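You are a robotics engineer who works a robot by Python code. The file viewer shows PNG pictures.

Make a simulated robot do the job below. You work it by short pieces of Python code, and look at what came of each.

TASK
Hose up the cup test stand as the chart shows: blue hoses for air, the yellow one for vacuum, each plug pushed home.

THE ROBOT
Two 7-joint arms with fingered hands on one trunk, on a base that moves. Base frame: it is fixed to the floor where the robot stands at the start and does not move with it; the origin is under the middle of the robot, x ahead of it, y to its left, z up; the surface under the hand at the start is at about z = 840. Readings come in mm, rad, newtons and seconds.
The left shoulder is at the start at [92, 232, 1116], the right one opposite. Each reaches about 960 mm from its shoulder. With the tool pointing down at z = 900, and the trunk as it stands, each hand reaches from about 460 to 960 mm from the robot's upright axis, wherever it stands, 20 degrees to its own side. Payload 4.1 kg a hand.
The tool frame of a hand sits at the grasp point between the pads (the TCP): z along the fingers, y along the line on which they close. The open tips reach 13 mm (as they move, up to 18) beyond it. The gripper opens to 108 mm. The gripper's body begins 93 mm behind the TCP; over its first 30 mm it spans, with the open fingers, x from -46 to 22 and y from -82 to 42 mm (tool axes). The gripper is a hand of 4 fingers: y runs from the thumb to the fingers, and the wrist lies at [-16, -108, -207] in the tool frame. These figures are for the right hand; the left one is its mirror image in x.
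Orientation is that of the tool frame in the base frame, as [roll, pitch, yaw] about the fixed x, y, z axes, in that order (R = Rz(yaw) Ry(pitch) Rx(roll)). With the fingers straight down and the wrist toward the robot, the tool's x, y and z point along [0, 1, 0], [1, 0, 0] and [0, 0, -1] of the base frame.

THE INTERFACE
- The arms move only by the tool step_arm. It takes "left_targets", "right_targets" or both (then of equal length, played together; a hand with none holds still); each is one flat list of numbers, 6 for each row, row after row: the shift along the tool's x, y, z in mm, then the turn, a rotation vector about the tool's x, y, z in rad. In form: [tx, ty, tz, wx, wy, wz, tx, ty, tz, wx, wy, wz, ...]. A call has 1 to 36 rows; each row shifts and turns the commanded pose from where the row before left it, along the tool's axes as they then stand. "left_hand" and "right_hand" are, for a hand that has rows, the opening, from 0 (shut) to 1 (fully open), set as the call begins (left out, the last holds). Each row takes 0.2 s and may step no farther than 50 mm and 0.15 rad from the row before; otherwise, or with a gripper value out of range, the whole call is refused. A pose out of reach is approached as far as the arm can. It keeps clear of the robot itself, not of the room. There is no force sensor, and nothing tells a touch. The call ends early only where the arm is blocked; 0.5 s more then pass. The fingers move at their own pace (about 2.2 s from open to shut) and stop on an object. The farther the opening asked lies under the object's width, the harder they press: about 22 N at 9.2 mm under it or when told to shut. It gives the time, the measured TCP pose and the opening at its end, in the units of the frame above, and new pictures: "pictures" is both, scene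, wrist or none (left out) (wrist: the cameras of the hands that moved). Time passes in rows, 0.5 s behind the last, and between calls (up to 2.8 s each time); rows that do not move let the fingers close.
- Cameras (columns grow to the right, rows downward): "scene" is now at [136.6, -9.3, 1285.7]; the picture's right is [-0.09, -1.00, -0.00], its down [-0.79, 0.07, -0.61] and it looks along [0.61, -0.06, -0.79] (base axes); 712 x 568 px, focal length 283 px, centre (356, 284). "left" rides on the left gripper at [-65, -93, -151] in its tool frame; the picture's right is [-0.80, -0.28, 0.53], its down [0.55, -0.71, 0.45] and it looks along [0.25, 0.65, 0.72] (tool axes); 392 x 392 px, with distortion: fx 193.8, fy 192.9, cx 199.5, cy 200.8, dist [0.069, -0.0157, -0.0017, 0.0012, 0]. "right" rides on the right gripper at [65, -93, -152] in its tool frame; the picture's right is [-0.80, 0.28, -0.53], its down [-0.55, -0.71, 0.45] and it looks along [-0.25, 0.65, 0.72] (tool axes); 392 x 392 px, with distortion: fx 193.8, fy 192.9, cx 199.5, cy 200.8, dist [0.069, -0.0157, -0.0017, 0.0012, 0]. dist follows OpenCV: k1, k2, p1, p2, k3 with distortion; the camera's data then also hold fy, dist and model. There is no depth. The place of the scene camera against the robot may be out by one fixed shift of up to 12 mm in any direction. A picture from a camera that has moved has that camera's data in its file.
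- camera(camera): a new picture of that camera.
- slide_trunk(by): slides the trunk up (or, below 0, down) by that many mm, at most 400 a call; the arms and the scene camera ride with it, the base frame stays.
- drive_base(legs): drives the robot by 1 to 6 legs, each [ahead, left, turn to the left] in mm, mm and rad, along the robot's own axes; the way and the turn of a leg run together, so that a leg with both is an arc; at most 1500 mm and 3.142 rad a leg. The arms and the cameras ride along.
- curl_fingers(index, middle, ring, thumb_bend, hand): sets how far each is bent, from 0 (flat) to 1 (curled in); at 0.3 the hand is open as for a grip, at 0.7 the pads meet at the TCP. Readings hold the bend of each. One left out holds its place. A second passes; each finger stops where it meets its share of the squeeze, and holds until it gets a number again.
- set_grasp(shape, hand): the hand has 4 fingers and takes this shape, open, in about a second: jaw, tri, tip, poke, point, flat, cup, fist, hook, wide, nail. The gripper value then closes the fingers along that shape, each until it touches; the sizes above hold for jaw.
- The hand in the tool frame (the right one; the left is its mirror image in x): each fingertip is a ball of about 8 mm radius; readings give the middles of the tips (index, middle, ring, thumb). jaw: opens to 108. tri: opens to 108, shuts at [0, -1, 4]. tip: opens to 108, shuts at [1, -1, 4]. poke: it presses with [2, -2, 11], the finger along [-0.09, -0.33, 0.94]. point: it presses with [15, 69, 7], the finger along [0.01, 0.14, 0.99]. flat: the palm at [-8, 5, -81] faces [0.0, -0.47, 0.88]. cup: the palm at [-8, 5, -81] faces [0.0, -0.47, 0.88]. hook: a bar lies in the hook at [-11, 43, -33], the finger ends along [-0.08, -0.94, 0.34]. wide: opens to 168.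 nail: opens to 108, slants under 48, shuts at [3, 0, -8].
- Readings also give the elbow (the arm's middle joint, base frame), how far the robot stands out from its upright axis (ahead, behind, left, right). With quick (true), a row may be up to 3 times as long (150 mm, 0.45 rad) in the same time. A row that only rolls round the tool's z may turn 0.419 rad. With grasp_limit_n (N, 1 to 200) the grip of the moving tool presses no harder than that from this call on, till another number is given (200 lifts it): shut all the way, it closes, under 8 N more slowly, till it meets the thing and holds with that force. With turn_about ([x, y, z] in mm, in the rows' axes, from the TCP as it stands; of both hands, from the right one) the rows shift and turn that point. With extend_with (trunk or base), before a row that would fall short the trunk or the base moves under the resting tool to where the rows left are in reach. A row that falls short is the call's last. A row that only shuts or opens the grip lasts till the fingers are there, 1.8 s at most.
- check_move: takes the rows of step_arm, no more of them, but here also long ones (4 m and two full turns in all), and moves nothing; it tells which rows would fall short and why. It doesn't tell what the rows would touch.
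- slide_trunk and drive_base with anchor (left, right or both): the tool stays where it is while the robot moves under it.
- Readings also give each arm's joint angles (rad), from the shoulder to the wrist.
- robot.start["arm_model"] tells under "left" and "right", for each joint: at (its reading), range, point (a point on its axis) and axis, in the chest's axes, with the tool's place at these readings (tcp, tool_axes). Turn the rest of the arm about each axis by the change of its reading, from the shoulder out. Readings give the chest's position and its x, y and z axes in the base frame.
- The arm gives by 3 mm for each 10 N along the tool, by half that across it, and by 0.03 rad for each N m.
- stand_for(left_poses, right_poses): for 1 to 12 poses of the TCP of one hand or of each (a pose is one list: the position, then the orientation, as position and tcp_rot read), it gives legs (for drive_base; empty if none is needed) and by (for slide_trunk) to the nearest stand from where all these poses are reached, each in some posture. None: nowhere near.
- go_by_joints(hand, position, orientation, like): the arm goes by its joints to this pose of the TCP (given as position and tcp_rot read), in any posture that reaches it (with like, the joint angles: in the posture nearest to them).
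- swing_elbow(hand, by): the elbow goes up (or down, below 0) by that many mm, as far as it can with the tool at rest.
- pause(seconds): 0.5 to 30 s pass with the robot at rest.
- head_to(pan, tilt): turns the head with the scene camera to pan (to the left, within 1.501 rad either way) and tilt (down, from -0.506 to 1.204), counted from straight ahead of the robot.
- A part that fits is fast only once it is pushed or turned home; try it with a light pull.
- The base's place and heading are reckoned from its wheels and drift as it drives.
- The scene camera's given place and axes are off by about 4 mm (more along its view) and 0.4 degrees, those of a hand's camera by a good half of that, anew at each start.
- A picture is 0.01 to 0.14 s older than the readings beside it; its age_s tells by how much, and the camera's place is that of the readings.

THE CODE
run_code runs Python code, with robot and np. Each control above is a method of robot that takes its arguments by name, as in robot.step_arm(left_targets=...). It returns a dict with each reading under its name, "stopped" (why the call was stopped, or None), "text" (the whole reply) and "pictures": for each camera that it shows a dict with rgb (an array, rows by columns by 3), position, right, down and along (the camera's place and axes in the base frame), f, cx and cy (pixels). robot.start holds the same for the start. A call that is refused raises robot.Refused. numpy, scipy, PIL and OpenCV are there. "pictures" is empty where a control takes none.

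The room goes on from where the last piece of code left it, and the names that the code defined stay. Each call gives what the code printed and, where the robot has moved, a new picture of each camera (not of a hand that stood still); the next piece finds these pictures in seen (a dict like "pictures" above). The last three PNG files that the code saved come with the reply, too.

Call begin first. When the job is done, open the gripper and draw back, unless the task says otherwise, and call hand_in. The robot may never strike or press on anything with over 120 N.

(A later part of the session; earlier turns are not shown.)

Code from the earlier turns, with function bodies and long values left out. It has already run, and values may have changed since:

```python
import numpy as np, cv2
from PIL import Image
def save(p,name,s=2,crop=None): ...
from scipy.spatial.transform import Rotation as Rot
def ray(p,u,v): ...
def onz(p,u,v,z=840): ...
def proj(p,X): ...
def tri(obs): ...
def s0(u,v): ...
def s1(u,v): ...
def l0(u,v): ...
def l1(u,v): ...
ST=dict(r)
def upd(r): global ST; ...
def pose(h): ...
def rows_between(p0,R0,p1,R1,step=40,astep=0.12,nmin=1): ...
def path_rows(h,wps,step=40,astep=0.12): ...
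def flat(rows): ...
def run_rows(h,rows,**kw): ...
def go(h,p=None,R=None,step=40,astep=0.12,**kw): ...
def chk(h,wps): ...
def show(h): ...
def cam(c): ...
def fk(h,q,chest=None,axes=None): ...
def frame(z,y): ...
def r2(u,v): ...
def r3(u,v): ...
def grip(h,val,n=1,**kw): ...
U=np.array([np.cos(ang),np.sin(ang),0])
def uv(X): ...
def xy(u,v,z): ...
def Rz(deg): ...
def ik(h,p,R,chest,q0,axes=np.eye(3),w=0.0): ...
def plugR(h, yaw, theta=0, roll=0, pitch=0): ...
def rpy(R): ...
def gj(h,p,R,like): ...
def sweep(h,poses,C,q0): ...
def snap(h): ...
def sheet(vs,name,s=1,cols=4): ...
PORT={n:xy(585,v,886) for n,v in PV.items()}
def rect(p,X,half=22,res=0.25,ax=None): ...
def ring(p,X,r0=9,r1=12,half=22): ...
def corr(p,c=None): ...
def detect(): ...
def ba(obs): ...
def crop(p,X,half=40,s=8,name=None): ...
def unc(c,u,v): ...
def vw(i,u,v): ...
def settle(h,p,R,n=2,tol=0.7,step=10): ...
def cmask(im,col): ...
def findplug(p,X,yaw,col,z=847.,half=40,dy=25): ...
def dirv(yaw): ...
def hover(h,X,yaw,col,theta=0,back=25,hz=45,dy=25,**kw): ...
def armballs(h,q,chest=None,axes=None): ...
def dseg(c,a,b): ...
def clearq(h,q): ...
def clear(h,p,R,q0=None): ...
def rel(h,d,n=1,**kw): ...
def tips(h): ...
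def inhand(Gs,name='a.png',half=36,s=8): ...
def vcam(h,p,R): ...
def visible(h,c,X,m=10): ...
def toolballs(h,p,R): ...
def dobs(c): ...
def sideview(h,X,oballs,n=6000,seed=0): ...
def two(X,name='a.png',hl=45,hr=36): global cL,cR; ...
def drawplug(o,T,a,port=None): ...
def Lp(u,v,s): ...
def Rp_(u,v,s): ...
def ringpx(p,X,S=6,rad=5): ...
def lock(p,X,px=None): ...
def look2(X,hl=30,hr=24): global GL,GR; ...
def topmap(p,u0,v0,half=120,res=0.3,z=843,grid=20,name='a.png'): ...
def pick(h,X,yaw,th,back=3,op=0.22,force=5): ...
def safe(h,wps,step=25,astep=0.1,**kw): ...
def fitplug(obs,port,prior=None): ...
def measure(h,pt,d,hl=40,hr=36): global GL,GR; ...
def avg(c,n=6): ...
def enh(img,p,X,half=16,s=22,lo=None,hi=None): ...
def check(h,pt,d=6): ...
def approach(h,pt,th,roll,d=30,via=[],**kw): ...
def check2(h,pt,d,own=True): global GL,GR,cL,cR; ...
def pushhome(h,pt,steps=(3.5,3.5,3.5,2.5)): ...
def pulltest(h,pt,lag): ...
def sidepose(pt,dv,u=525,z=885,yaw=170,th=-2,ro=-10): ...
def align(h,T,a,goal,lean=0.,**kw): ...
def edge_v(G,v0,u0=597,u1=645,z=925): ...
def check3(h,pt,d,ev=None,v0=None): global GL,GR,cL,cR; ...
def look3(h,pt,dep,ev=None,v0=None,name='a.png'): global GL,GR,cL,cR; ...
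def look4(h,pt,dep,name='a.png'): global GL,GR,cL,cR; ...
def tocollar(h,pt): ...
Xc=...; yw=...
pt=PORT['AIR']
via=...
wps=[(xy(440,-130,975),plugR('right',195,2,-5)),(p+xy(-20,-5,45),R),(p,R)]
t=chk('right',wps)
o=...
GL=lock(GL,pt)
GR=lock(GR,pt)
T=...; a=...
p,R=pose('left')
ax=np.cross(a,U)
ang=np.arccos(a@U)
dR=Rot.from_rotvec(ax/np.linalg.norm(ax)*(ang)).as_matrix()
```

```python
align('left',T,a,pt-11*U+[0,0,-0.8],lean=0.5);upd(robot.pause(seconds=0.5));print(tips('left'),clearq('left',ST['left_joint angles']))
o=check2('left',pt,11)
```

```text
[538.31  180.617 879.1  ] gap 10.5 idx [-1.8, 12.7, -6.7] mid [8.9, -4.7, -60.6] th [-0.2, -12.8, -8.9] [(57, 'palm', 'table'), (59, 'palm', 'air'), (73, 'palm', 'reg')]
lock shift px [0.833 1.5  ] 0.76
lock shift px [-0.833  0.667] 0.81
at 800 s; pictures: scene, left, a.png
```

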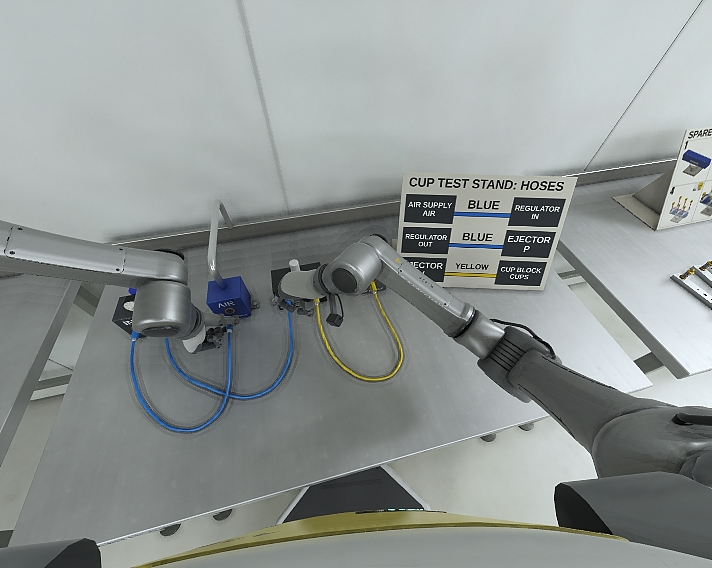

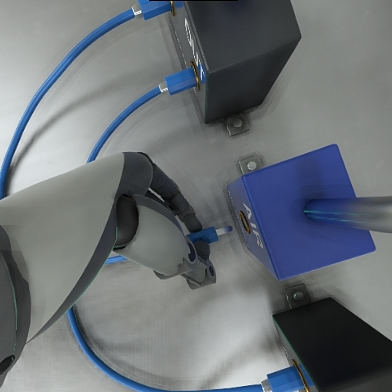

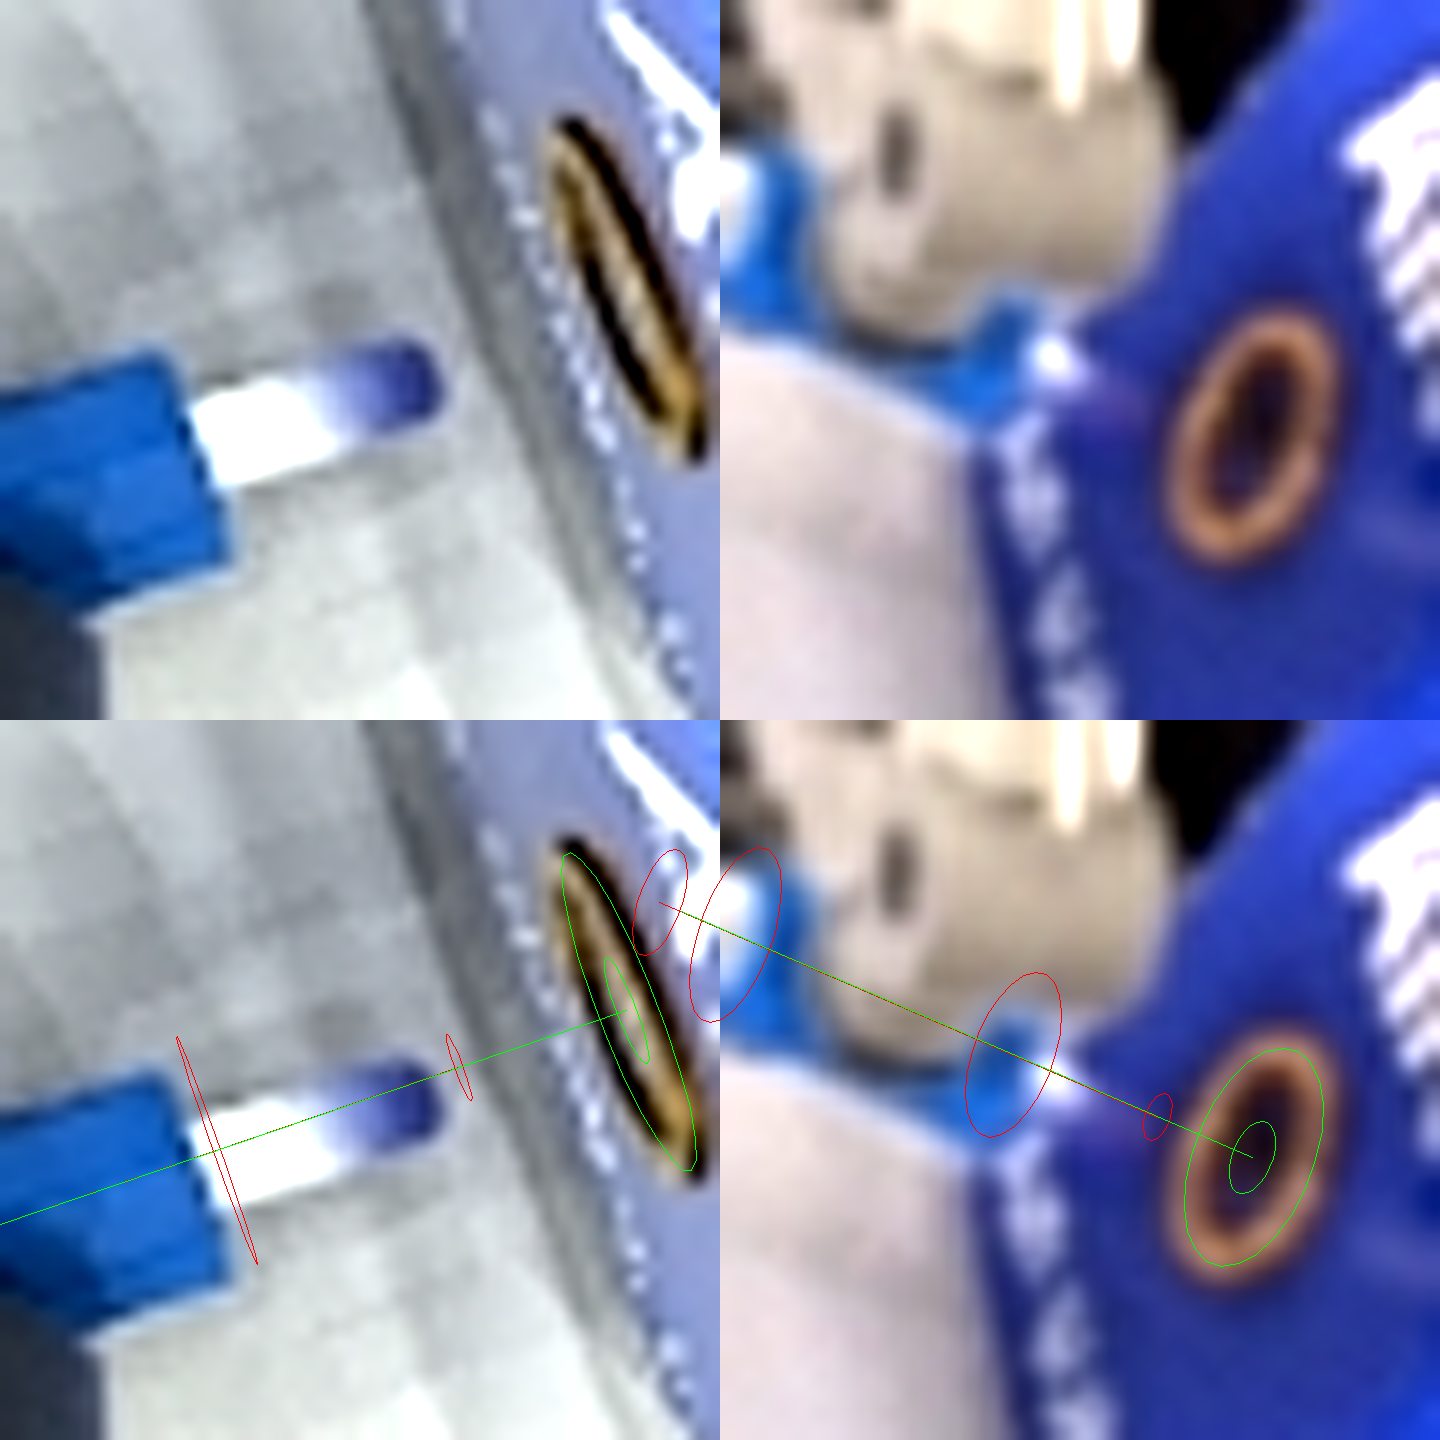

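```python
rel('left',xy(8,1.3,0.7),n=4);o=check2('left',pt,4);print(tips('left'))
```

```text
lock shift px [ 0.833 -0.167] 0.8
lock shift px [-1.   0.5] 0.76
[545.613 181.446 880.9  ] gap 10.5 idx [-1.8, 12.7, -6.7] mid [8.9, -4.7, -60.6] th [-0.2, -12.8, -8.9]
at 802 s; pictures: scene, left, a.png
```

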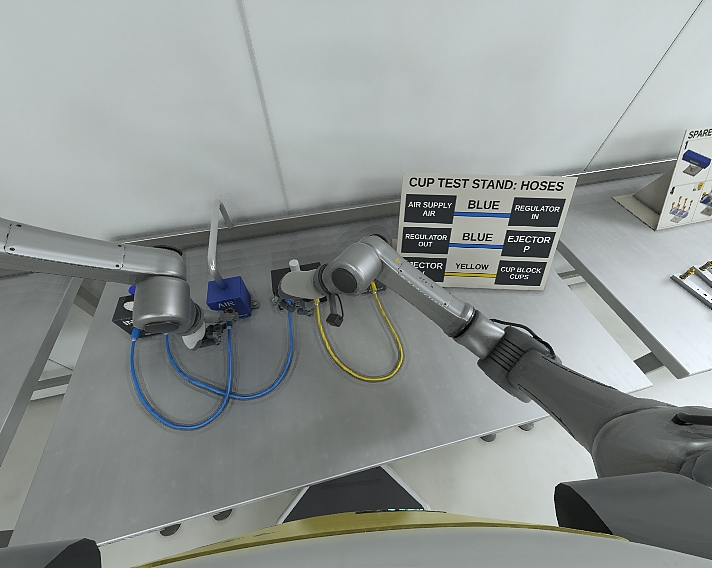

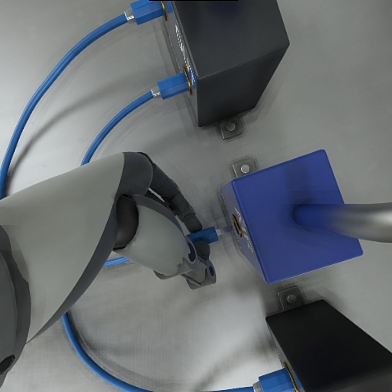

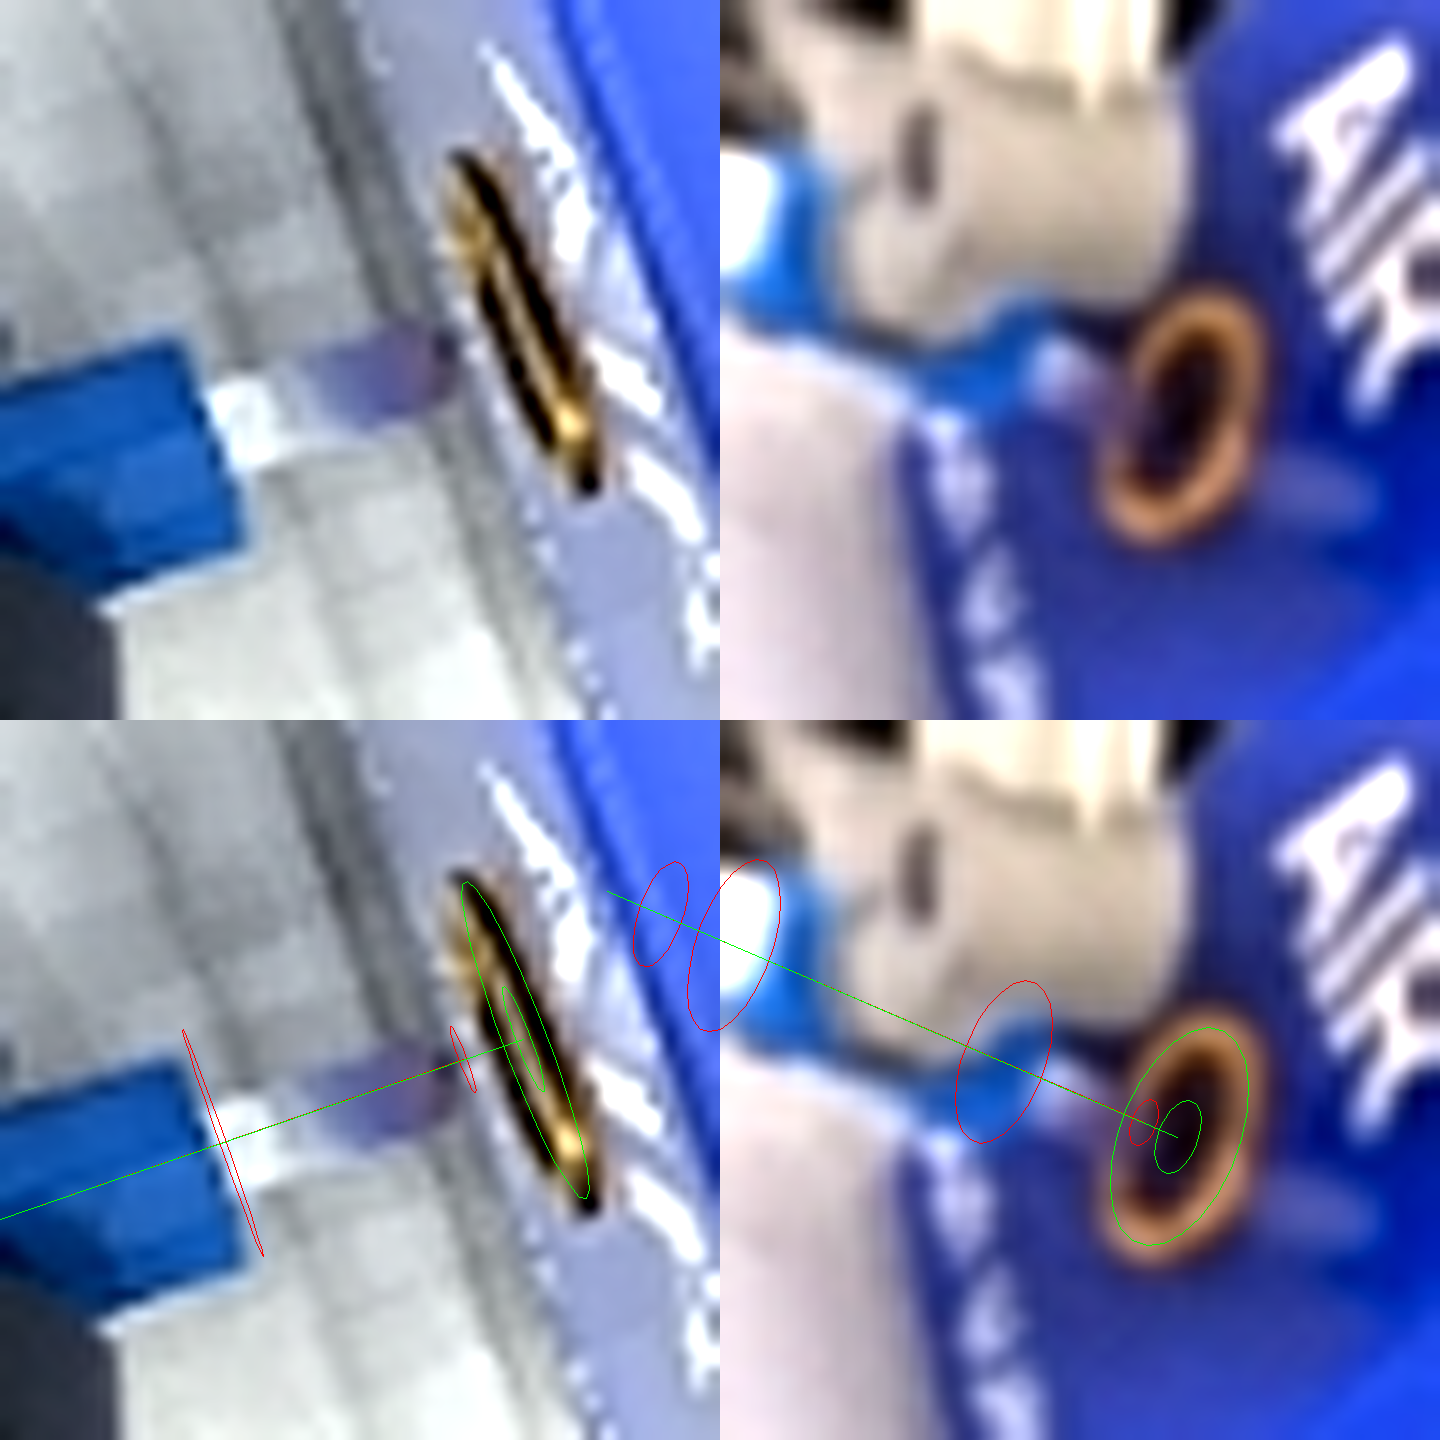

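```python
rel('left',xy(2,0.8,-0.1),n=2);rel('left',xy(5.5,0,0),n=5);o1,d1=look4('left',pt,3);print(tips('left'))
rel('left',xy(2.5,0,0.3),n=3);o2,d2=look4('left',pt,5.5);print(tips('left'))
Image.fromarray(np.vstack([d1,d2])).save('a.png')
```

```text
lock shift px [-1.   0.5] 0.68
[553.459 183.206 881.   ] gap 10.3 idx [-1.9, 12.8, -8.2] mid [8.9, -4.7, -60.6] th [-0.2, -12.8, -8.9]
lock shift px [-1.   0.5] 0.63
[555.872 182.441 880.3  ] gap 10.2 idx [-3.0, 11.8, -7.9] mid [8.9, -4.7, -60.6] th [-1.5, -14.4, -8.5]
at 805 s; pictures: scene, left, a.png
```

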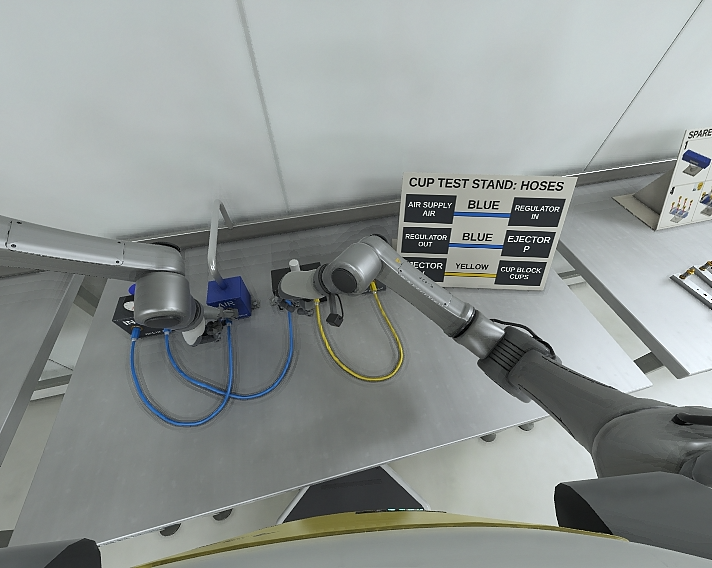

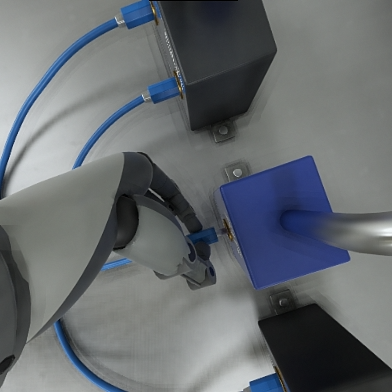

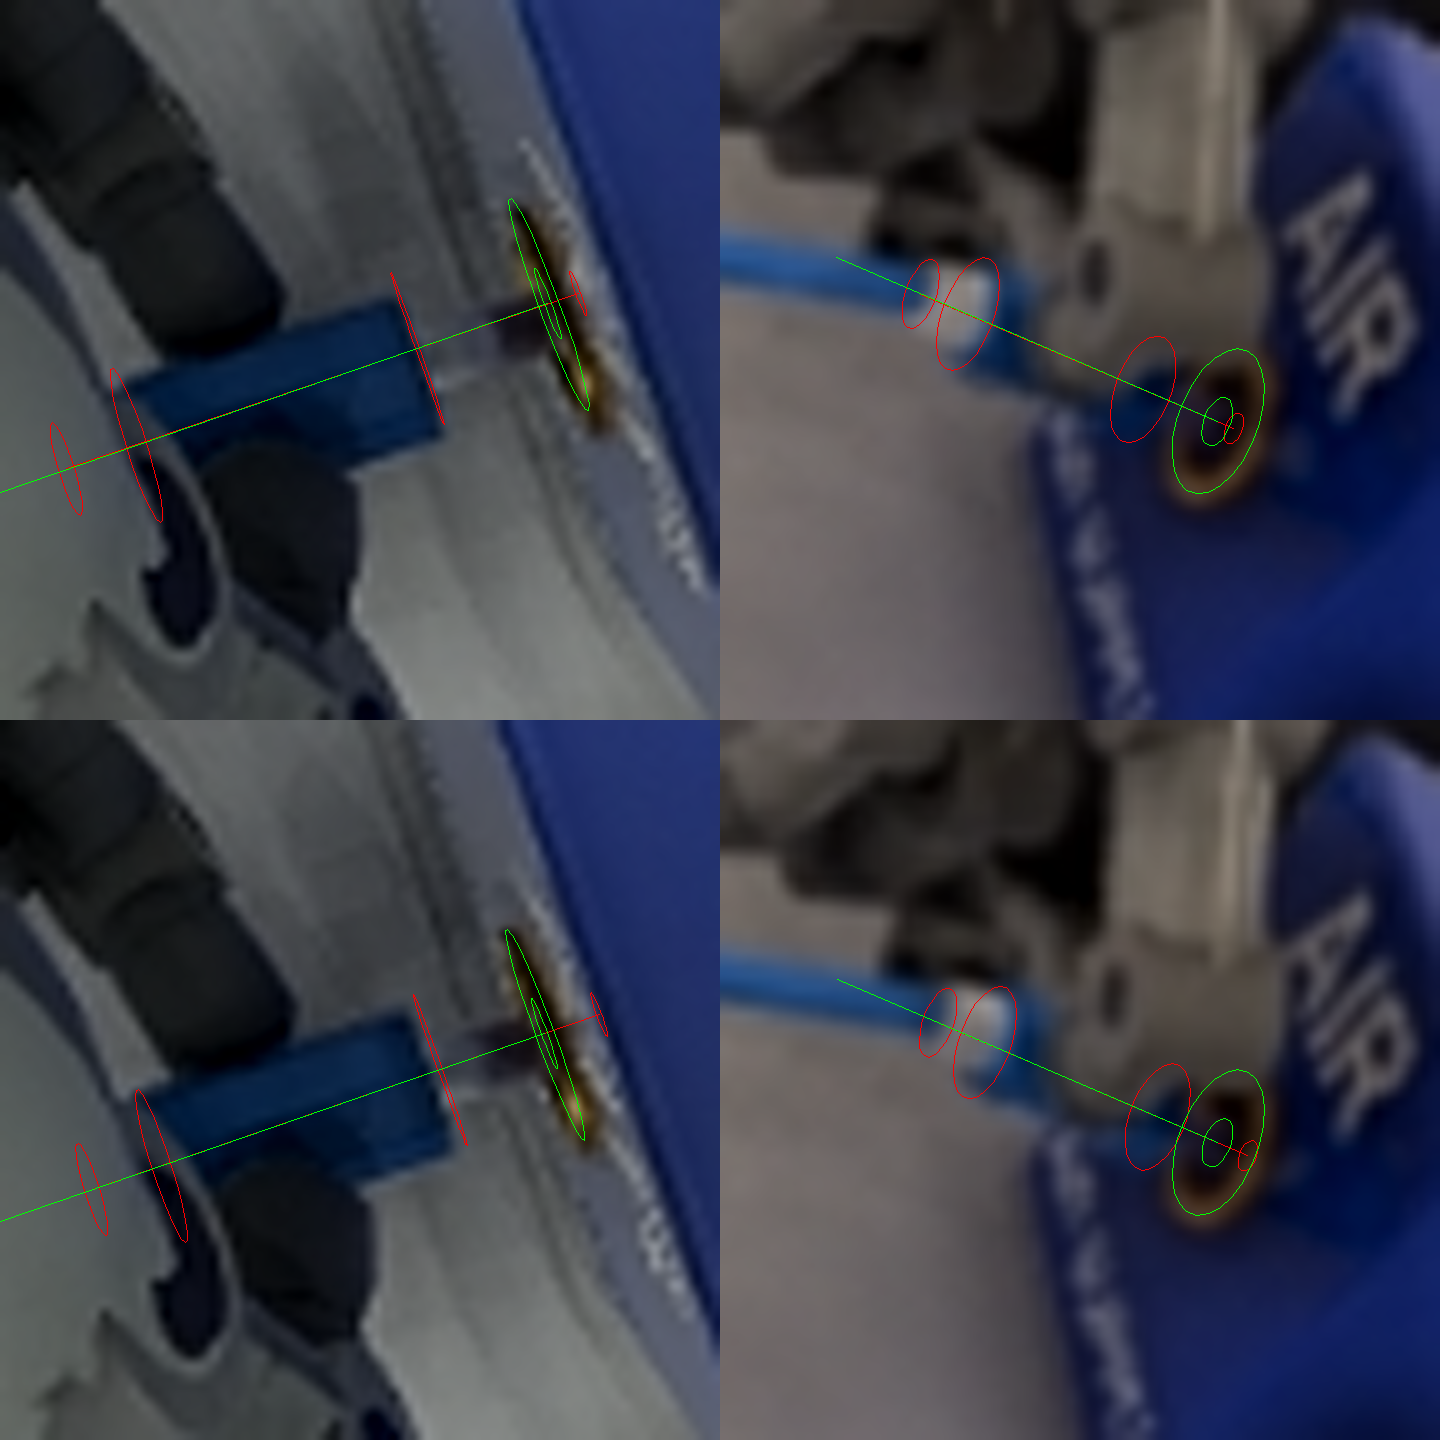

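```python
rel('left',xy(2.5,0.4,0.4),n=3);o1,d1=look4('left',pt,7);print(tips('left'))
Image.fromarray(np.vstack([o1,d1])).save('a.png')
```

```text
lock shift px [-1.   0.5] 0.61
[558.166 182.907 882.   ] gap 9.8 idx [-3.0, 11.8, -7.9] mid [9.6, -2.1, -61.9] th [-1.0, -13.1, -8.7]
at 806 s; pictures: scene, a.png
```

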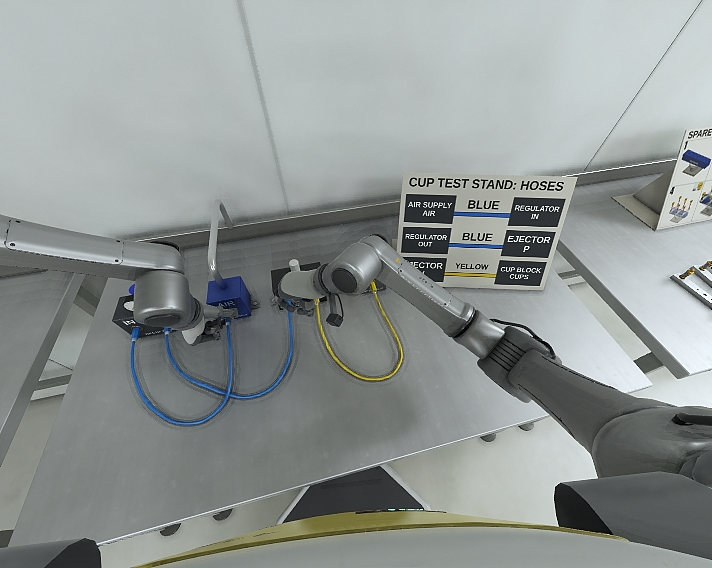

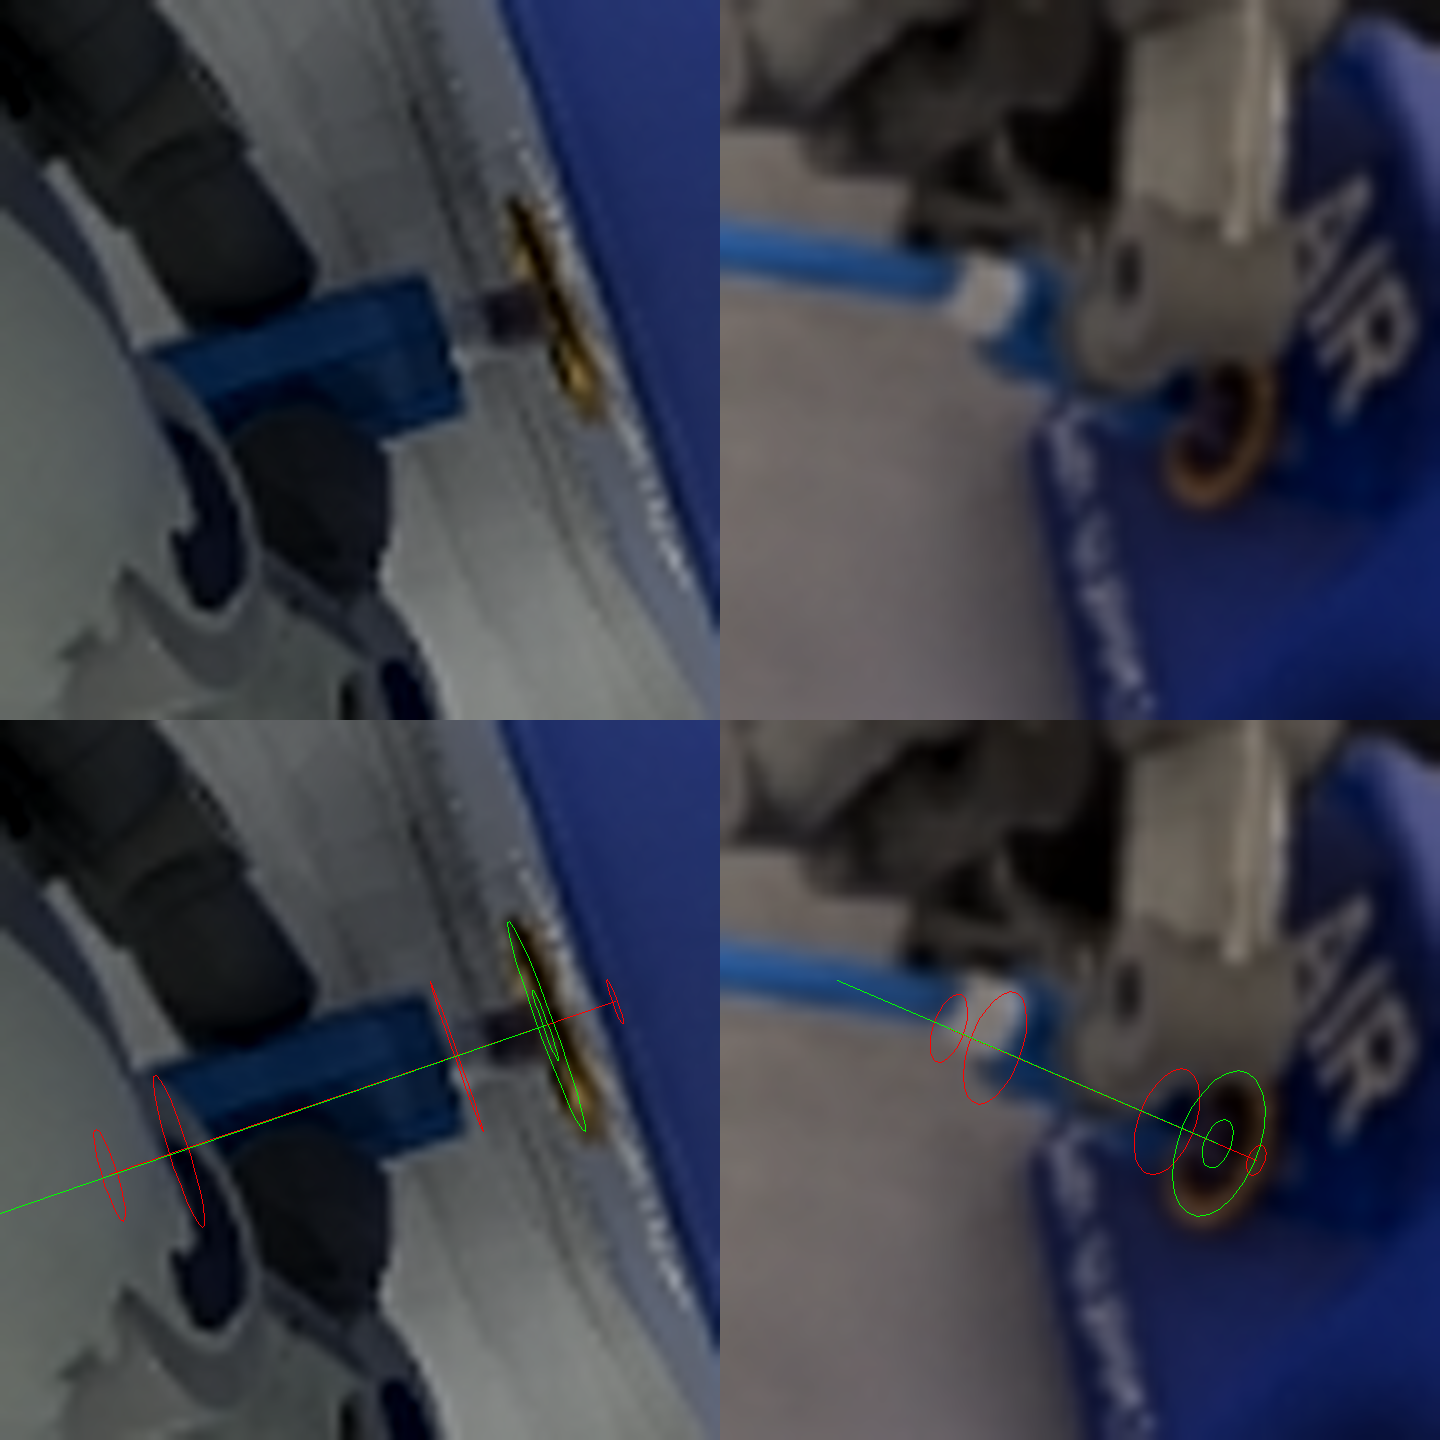

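```python
rel('left',xy(2.5,-0.9,-1.2),n=3);o1,d1=look4('left',pt,8.5);print(tips('left'))
rel('left',xy(3,0,-0.2),n=3);o2,d2=look4('left',pt,11);print(tips('left'),clearq('left',ST['left_joint angles']))
Image.fromarray(np.vstack([d1,d2])).save('a.png')
```

```text
lock shift px [-1.     0.167] 0.51
[560.199 182.3   879.7  ] gap 9.8 idx [-3.0, 11.8, -7.9] mid [8.0, -3.6, -63.1] th [-1.0, -13.1, -8.7]
lock shift px [-0.833  0.167] 0.39
[562.196 182.81  879.9  ] gap 9.7 idx [-3.0, 11.8, -7.9] mid [8.0, -3.6, -63.1] th [-1.0, -13.1, -8.7] [(37, 'palm', 'air'), (53, 'palm', 'reg'), (57, 'palm', 'air')]
at 808 s; pictures: scene, left, a.png
```

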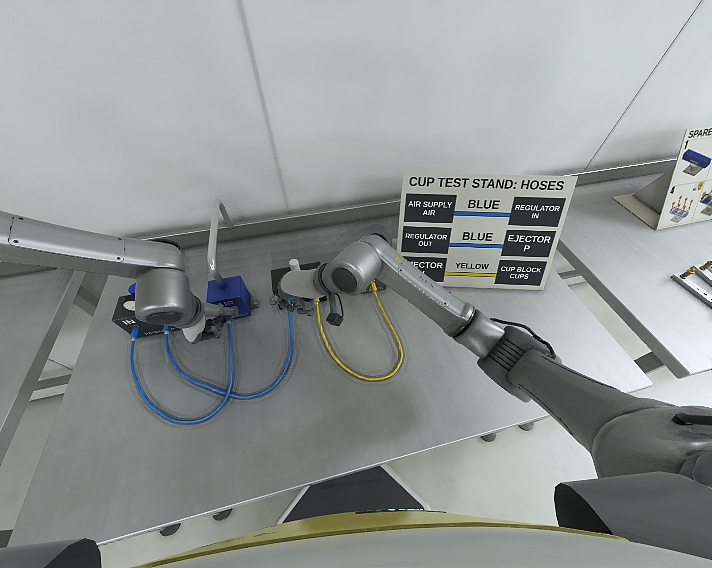

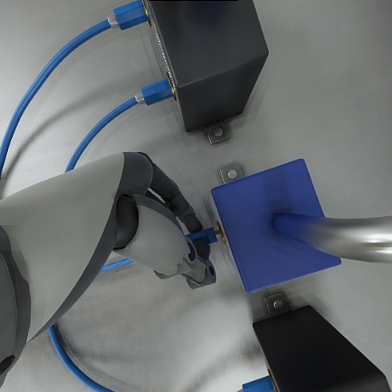

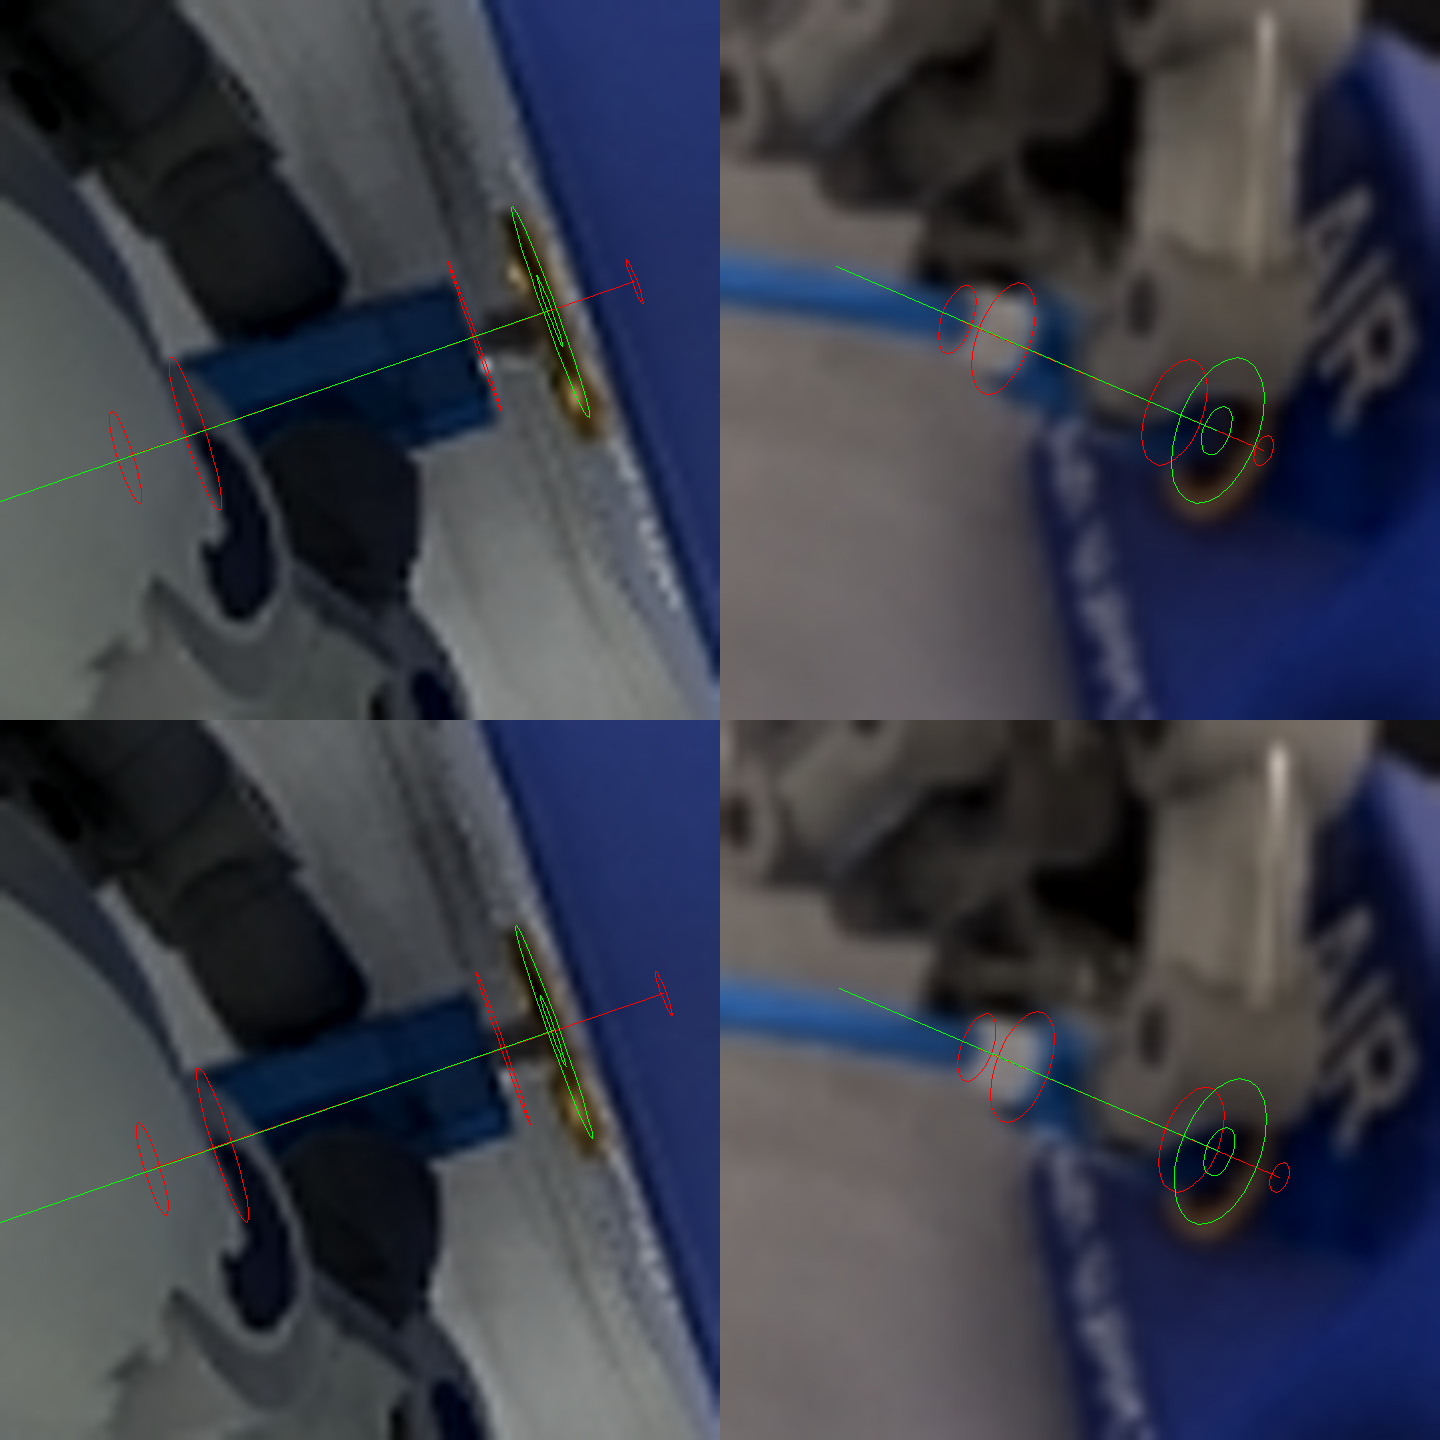

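```python
rel('left',xy(1.5,0,0),n=2)
o1,d1=tocollar('left',pt);Image.fromarray(np.vstack([o1,d1])).save('a.png')
```

```text
to collar [-16.86   -1.644  -0.542]
[546.636 182.203 879.2  ] gap 23.8 idx [-2.5, 18.5, -7.7] mid [8.8, -4.2, -52.2] th [-0.1, -19.9, -8.2] err [-0.933 -1.294 -0.242]
lock shift px [-1.167  0.5  ] 0.61
at 812 s; pictures: scene, left, a.png
```

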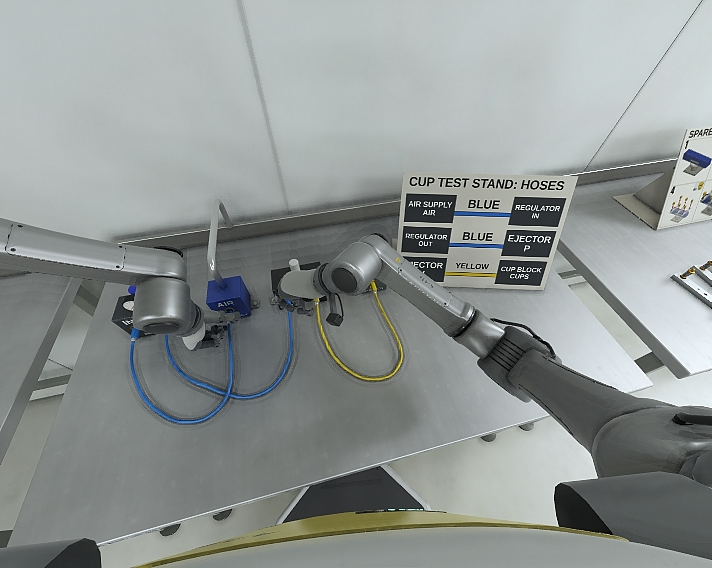

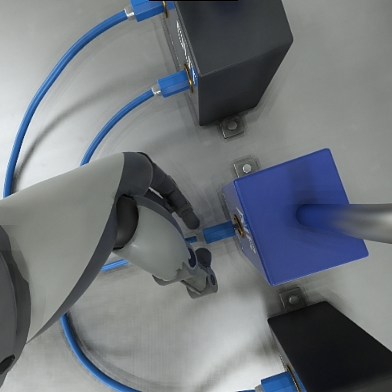

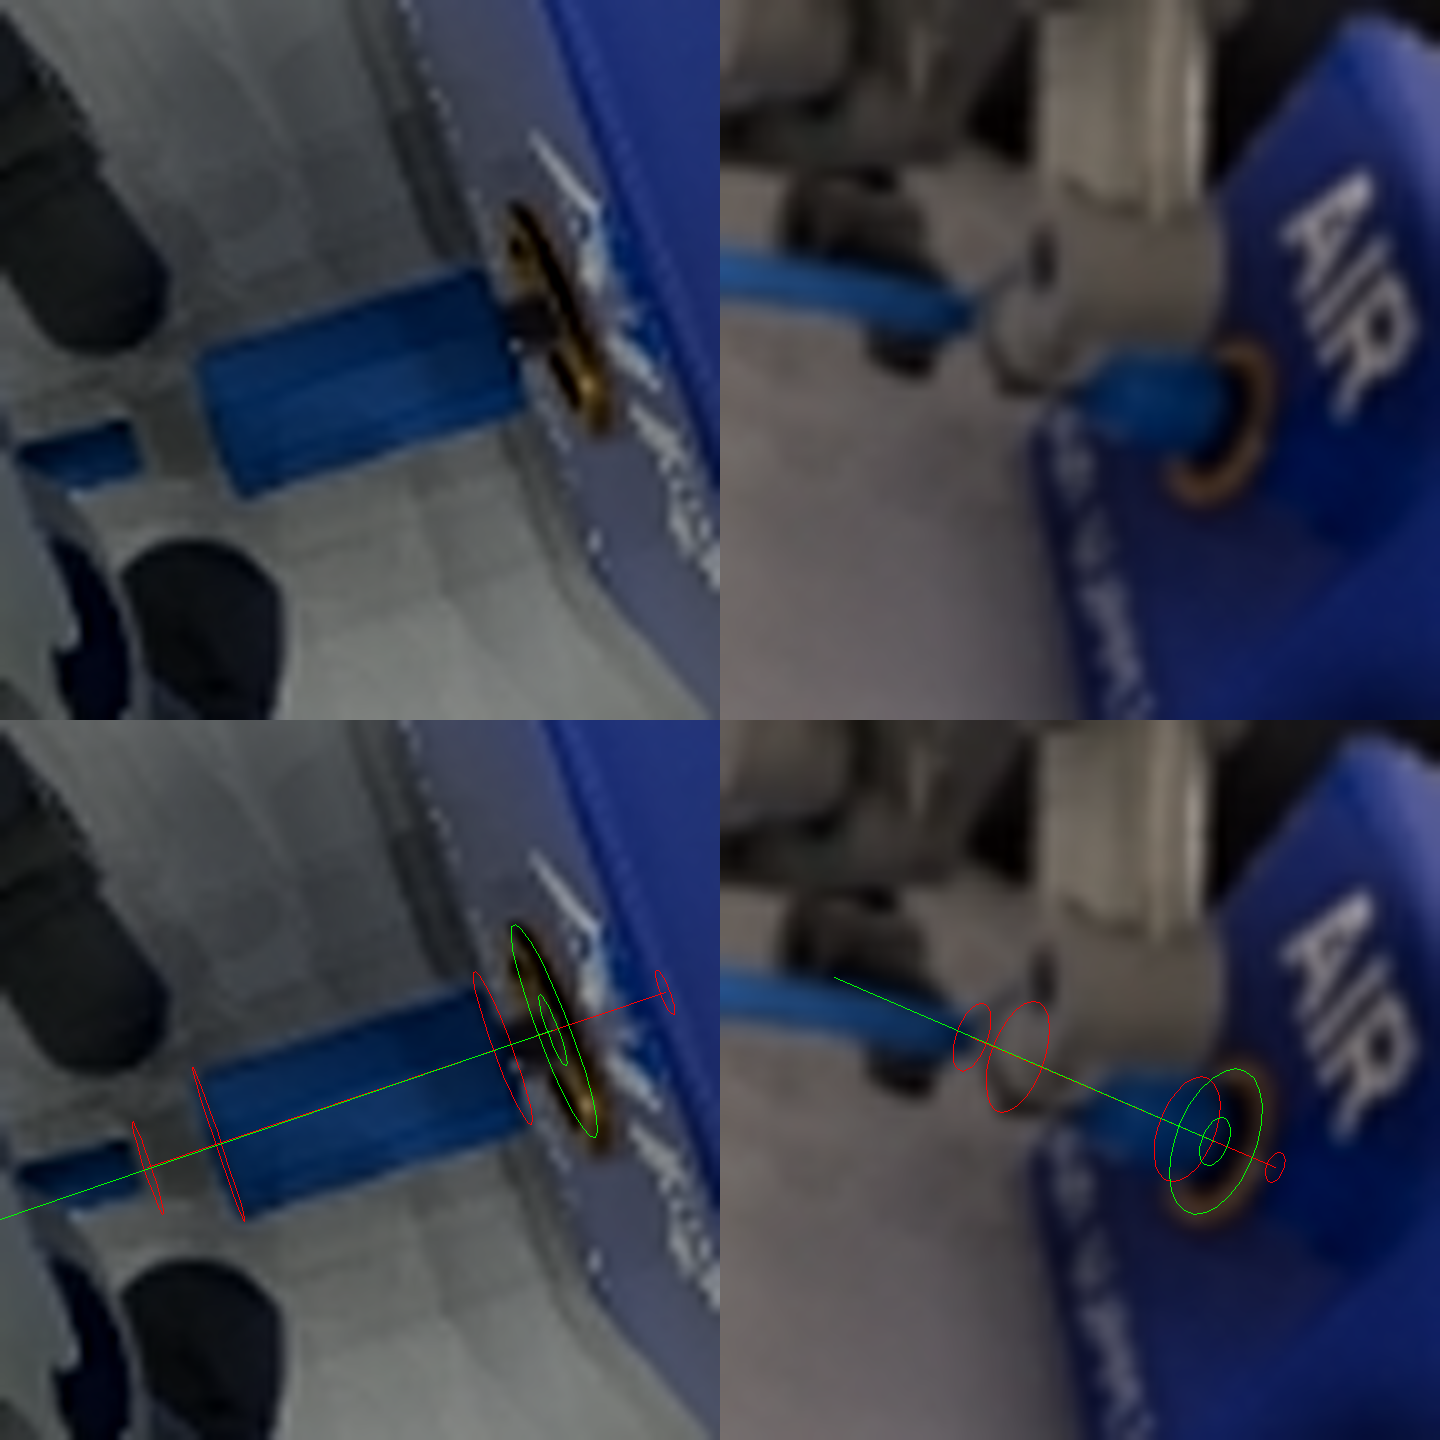

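```python
rel('left',xy(-0.8,0,0),n=1);print(tips('left'))
pushhome('left',pt)
```

```text
[544.683 181.99  878.2  ] gap 23.8 idx [-2.5, 18.5, -7.7] mid [8.8, -4.2, -52.2] th [-0.1, -19.9, -8.2]
[544.91  182.158 877.5  ] gap 3.6 idx [-3.7, 8.0, -8.2] mid [9.6, -3.6, -59.8] th [-1.2, -10.2, -9.1]
cmd 3.5 moved 0.8 [545.661 182.45  877.7  ] gap 3.6 idx [-3.7, 8.0, -8.2] mid [8.5, -2.1, -64.8] th [-1.2, -10.2, -9.1]
cmd 7.0 moved 2.4 [547.263 183.02  877.5  ] gap 3.8 idx [-3.7, 8.0, -8.2] mid [8.5, -2.1, -64.8] th [-1.2, -10.2, -9.1]
cmd 10.5 moved 5.5 [550.369 182.151 878.6  ] gap 3.8 idx [-3.7, 8.0, -8.2] mid [8.5, -2.1, -64.8] th [-1.2, -10.2, -9.1]
cmd 13.0 moved 6.0 [550.878 182.176 878.7  ] gap 4.0 idx [-3.7, 8.0, -8.2] mid [8.5, -2.1, -64.8] th [-1.2, -10.2, -9.1]
at 818 s; pictures: scene, left, a.png
```

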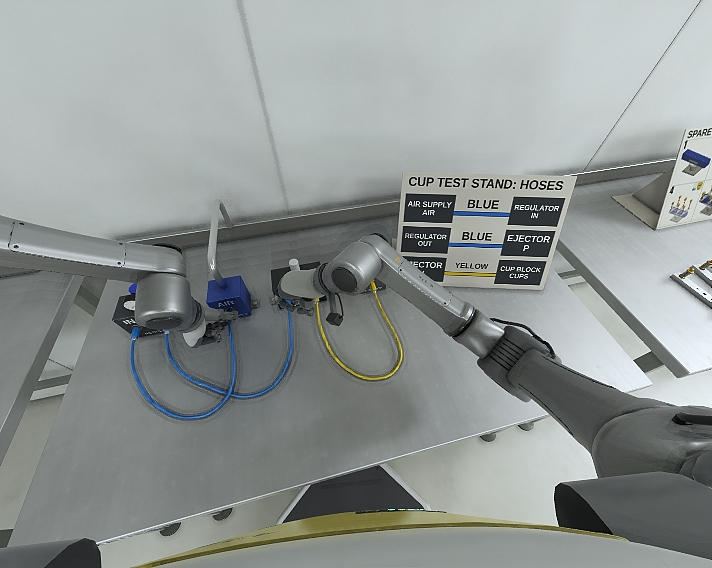

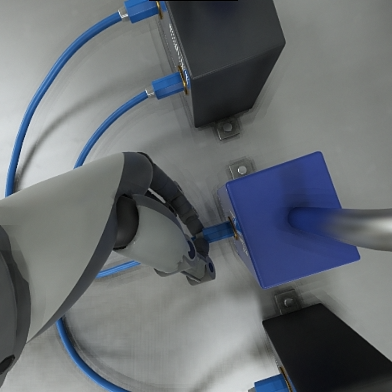

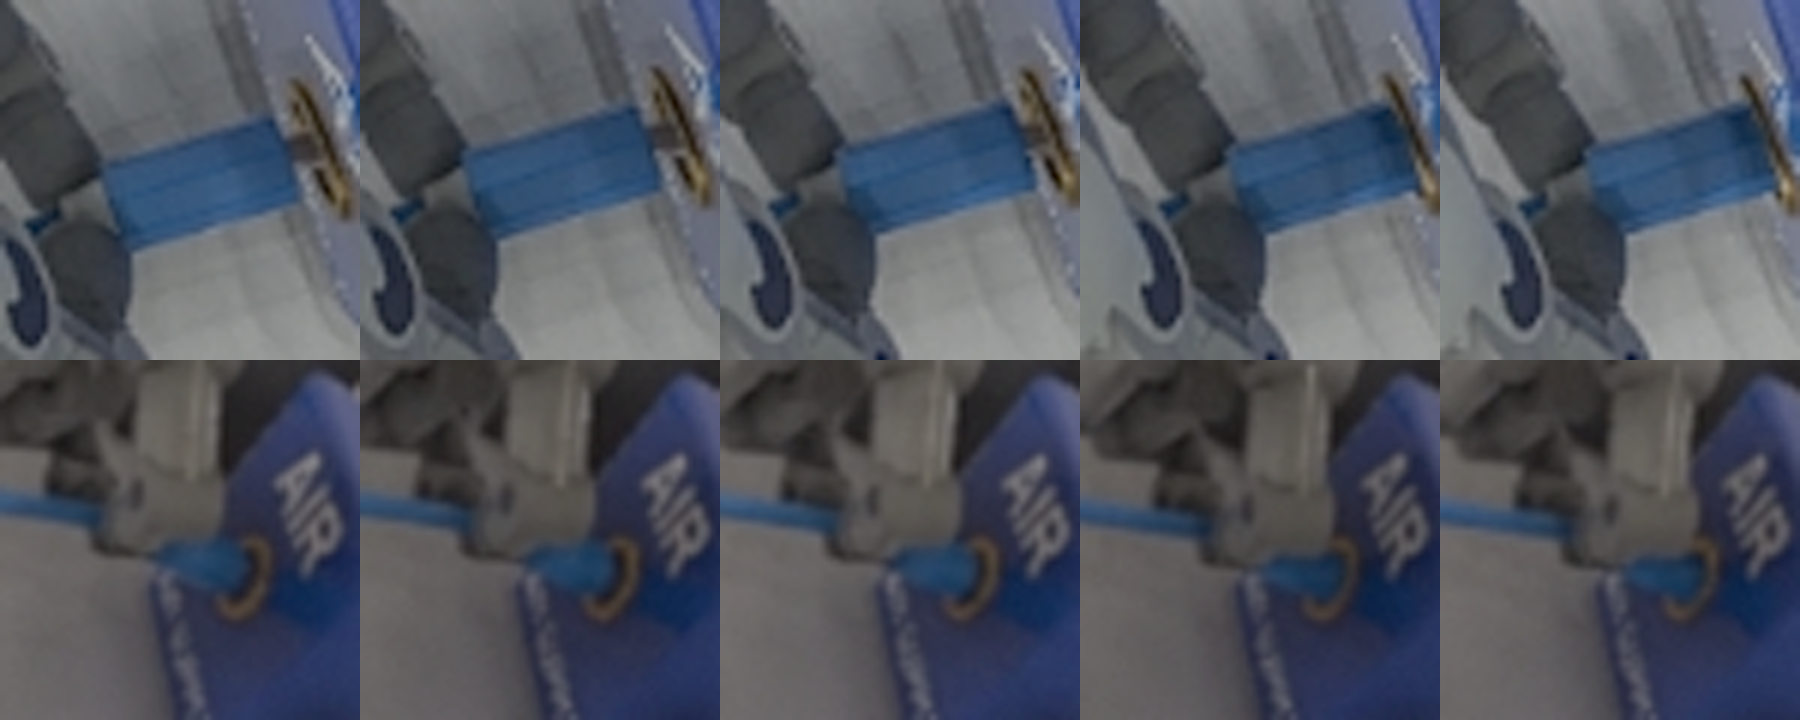

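```python
pulltest('left',pt,7)
```

```text
[550.493 181.627 878.4  ] gap 4.6 idx [-2.4, 8.1, -7.3] mid [8.9, -2.3, -63.3] th [-2.4, -10.8, -8.9]
[546.488 181.214 878.7  ] gap 2.6 idx [-2.4, 8.1, -7.3] mid [8.4, -3.2, -59.8] th [-2.4, -10.8, -8.9]
[532.889 182.236 877.9  ] gap 27.0 idx [-2.3, 21.2, -6.8] mid [9.5, -5.4, -51.6] th [-0.5, -21.8, -8.6]
at 824 s; pictures: scene, left, a.png
```

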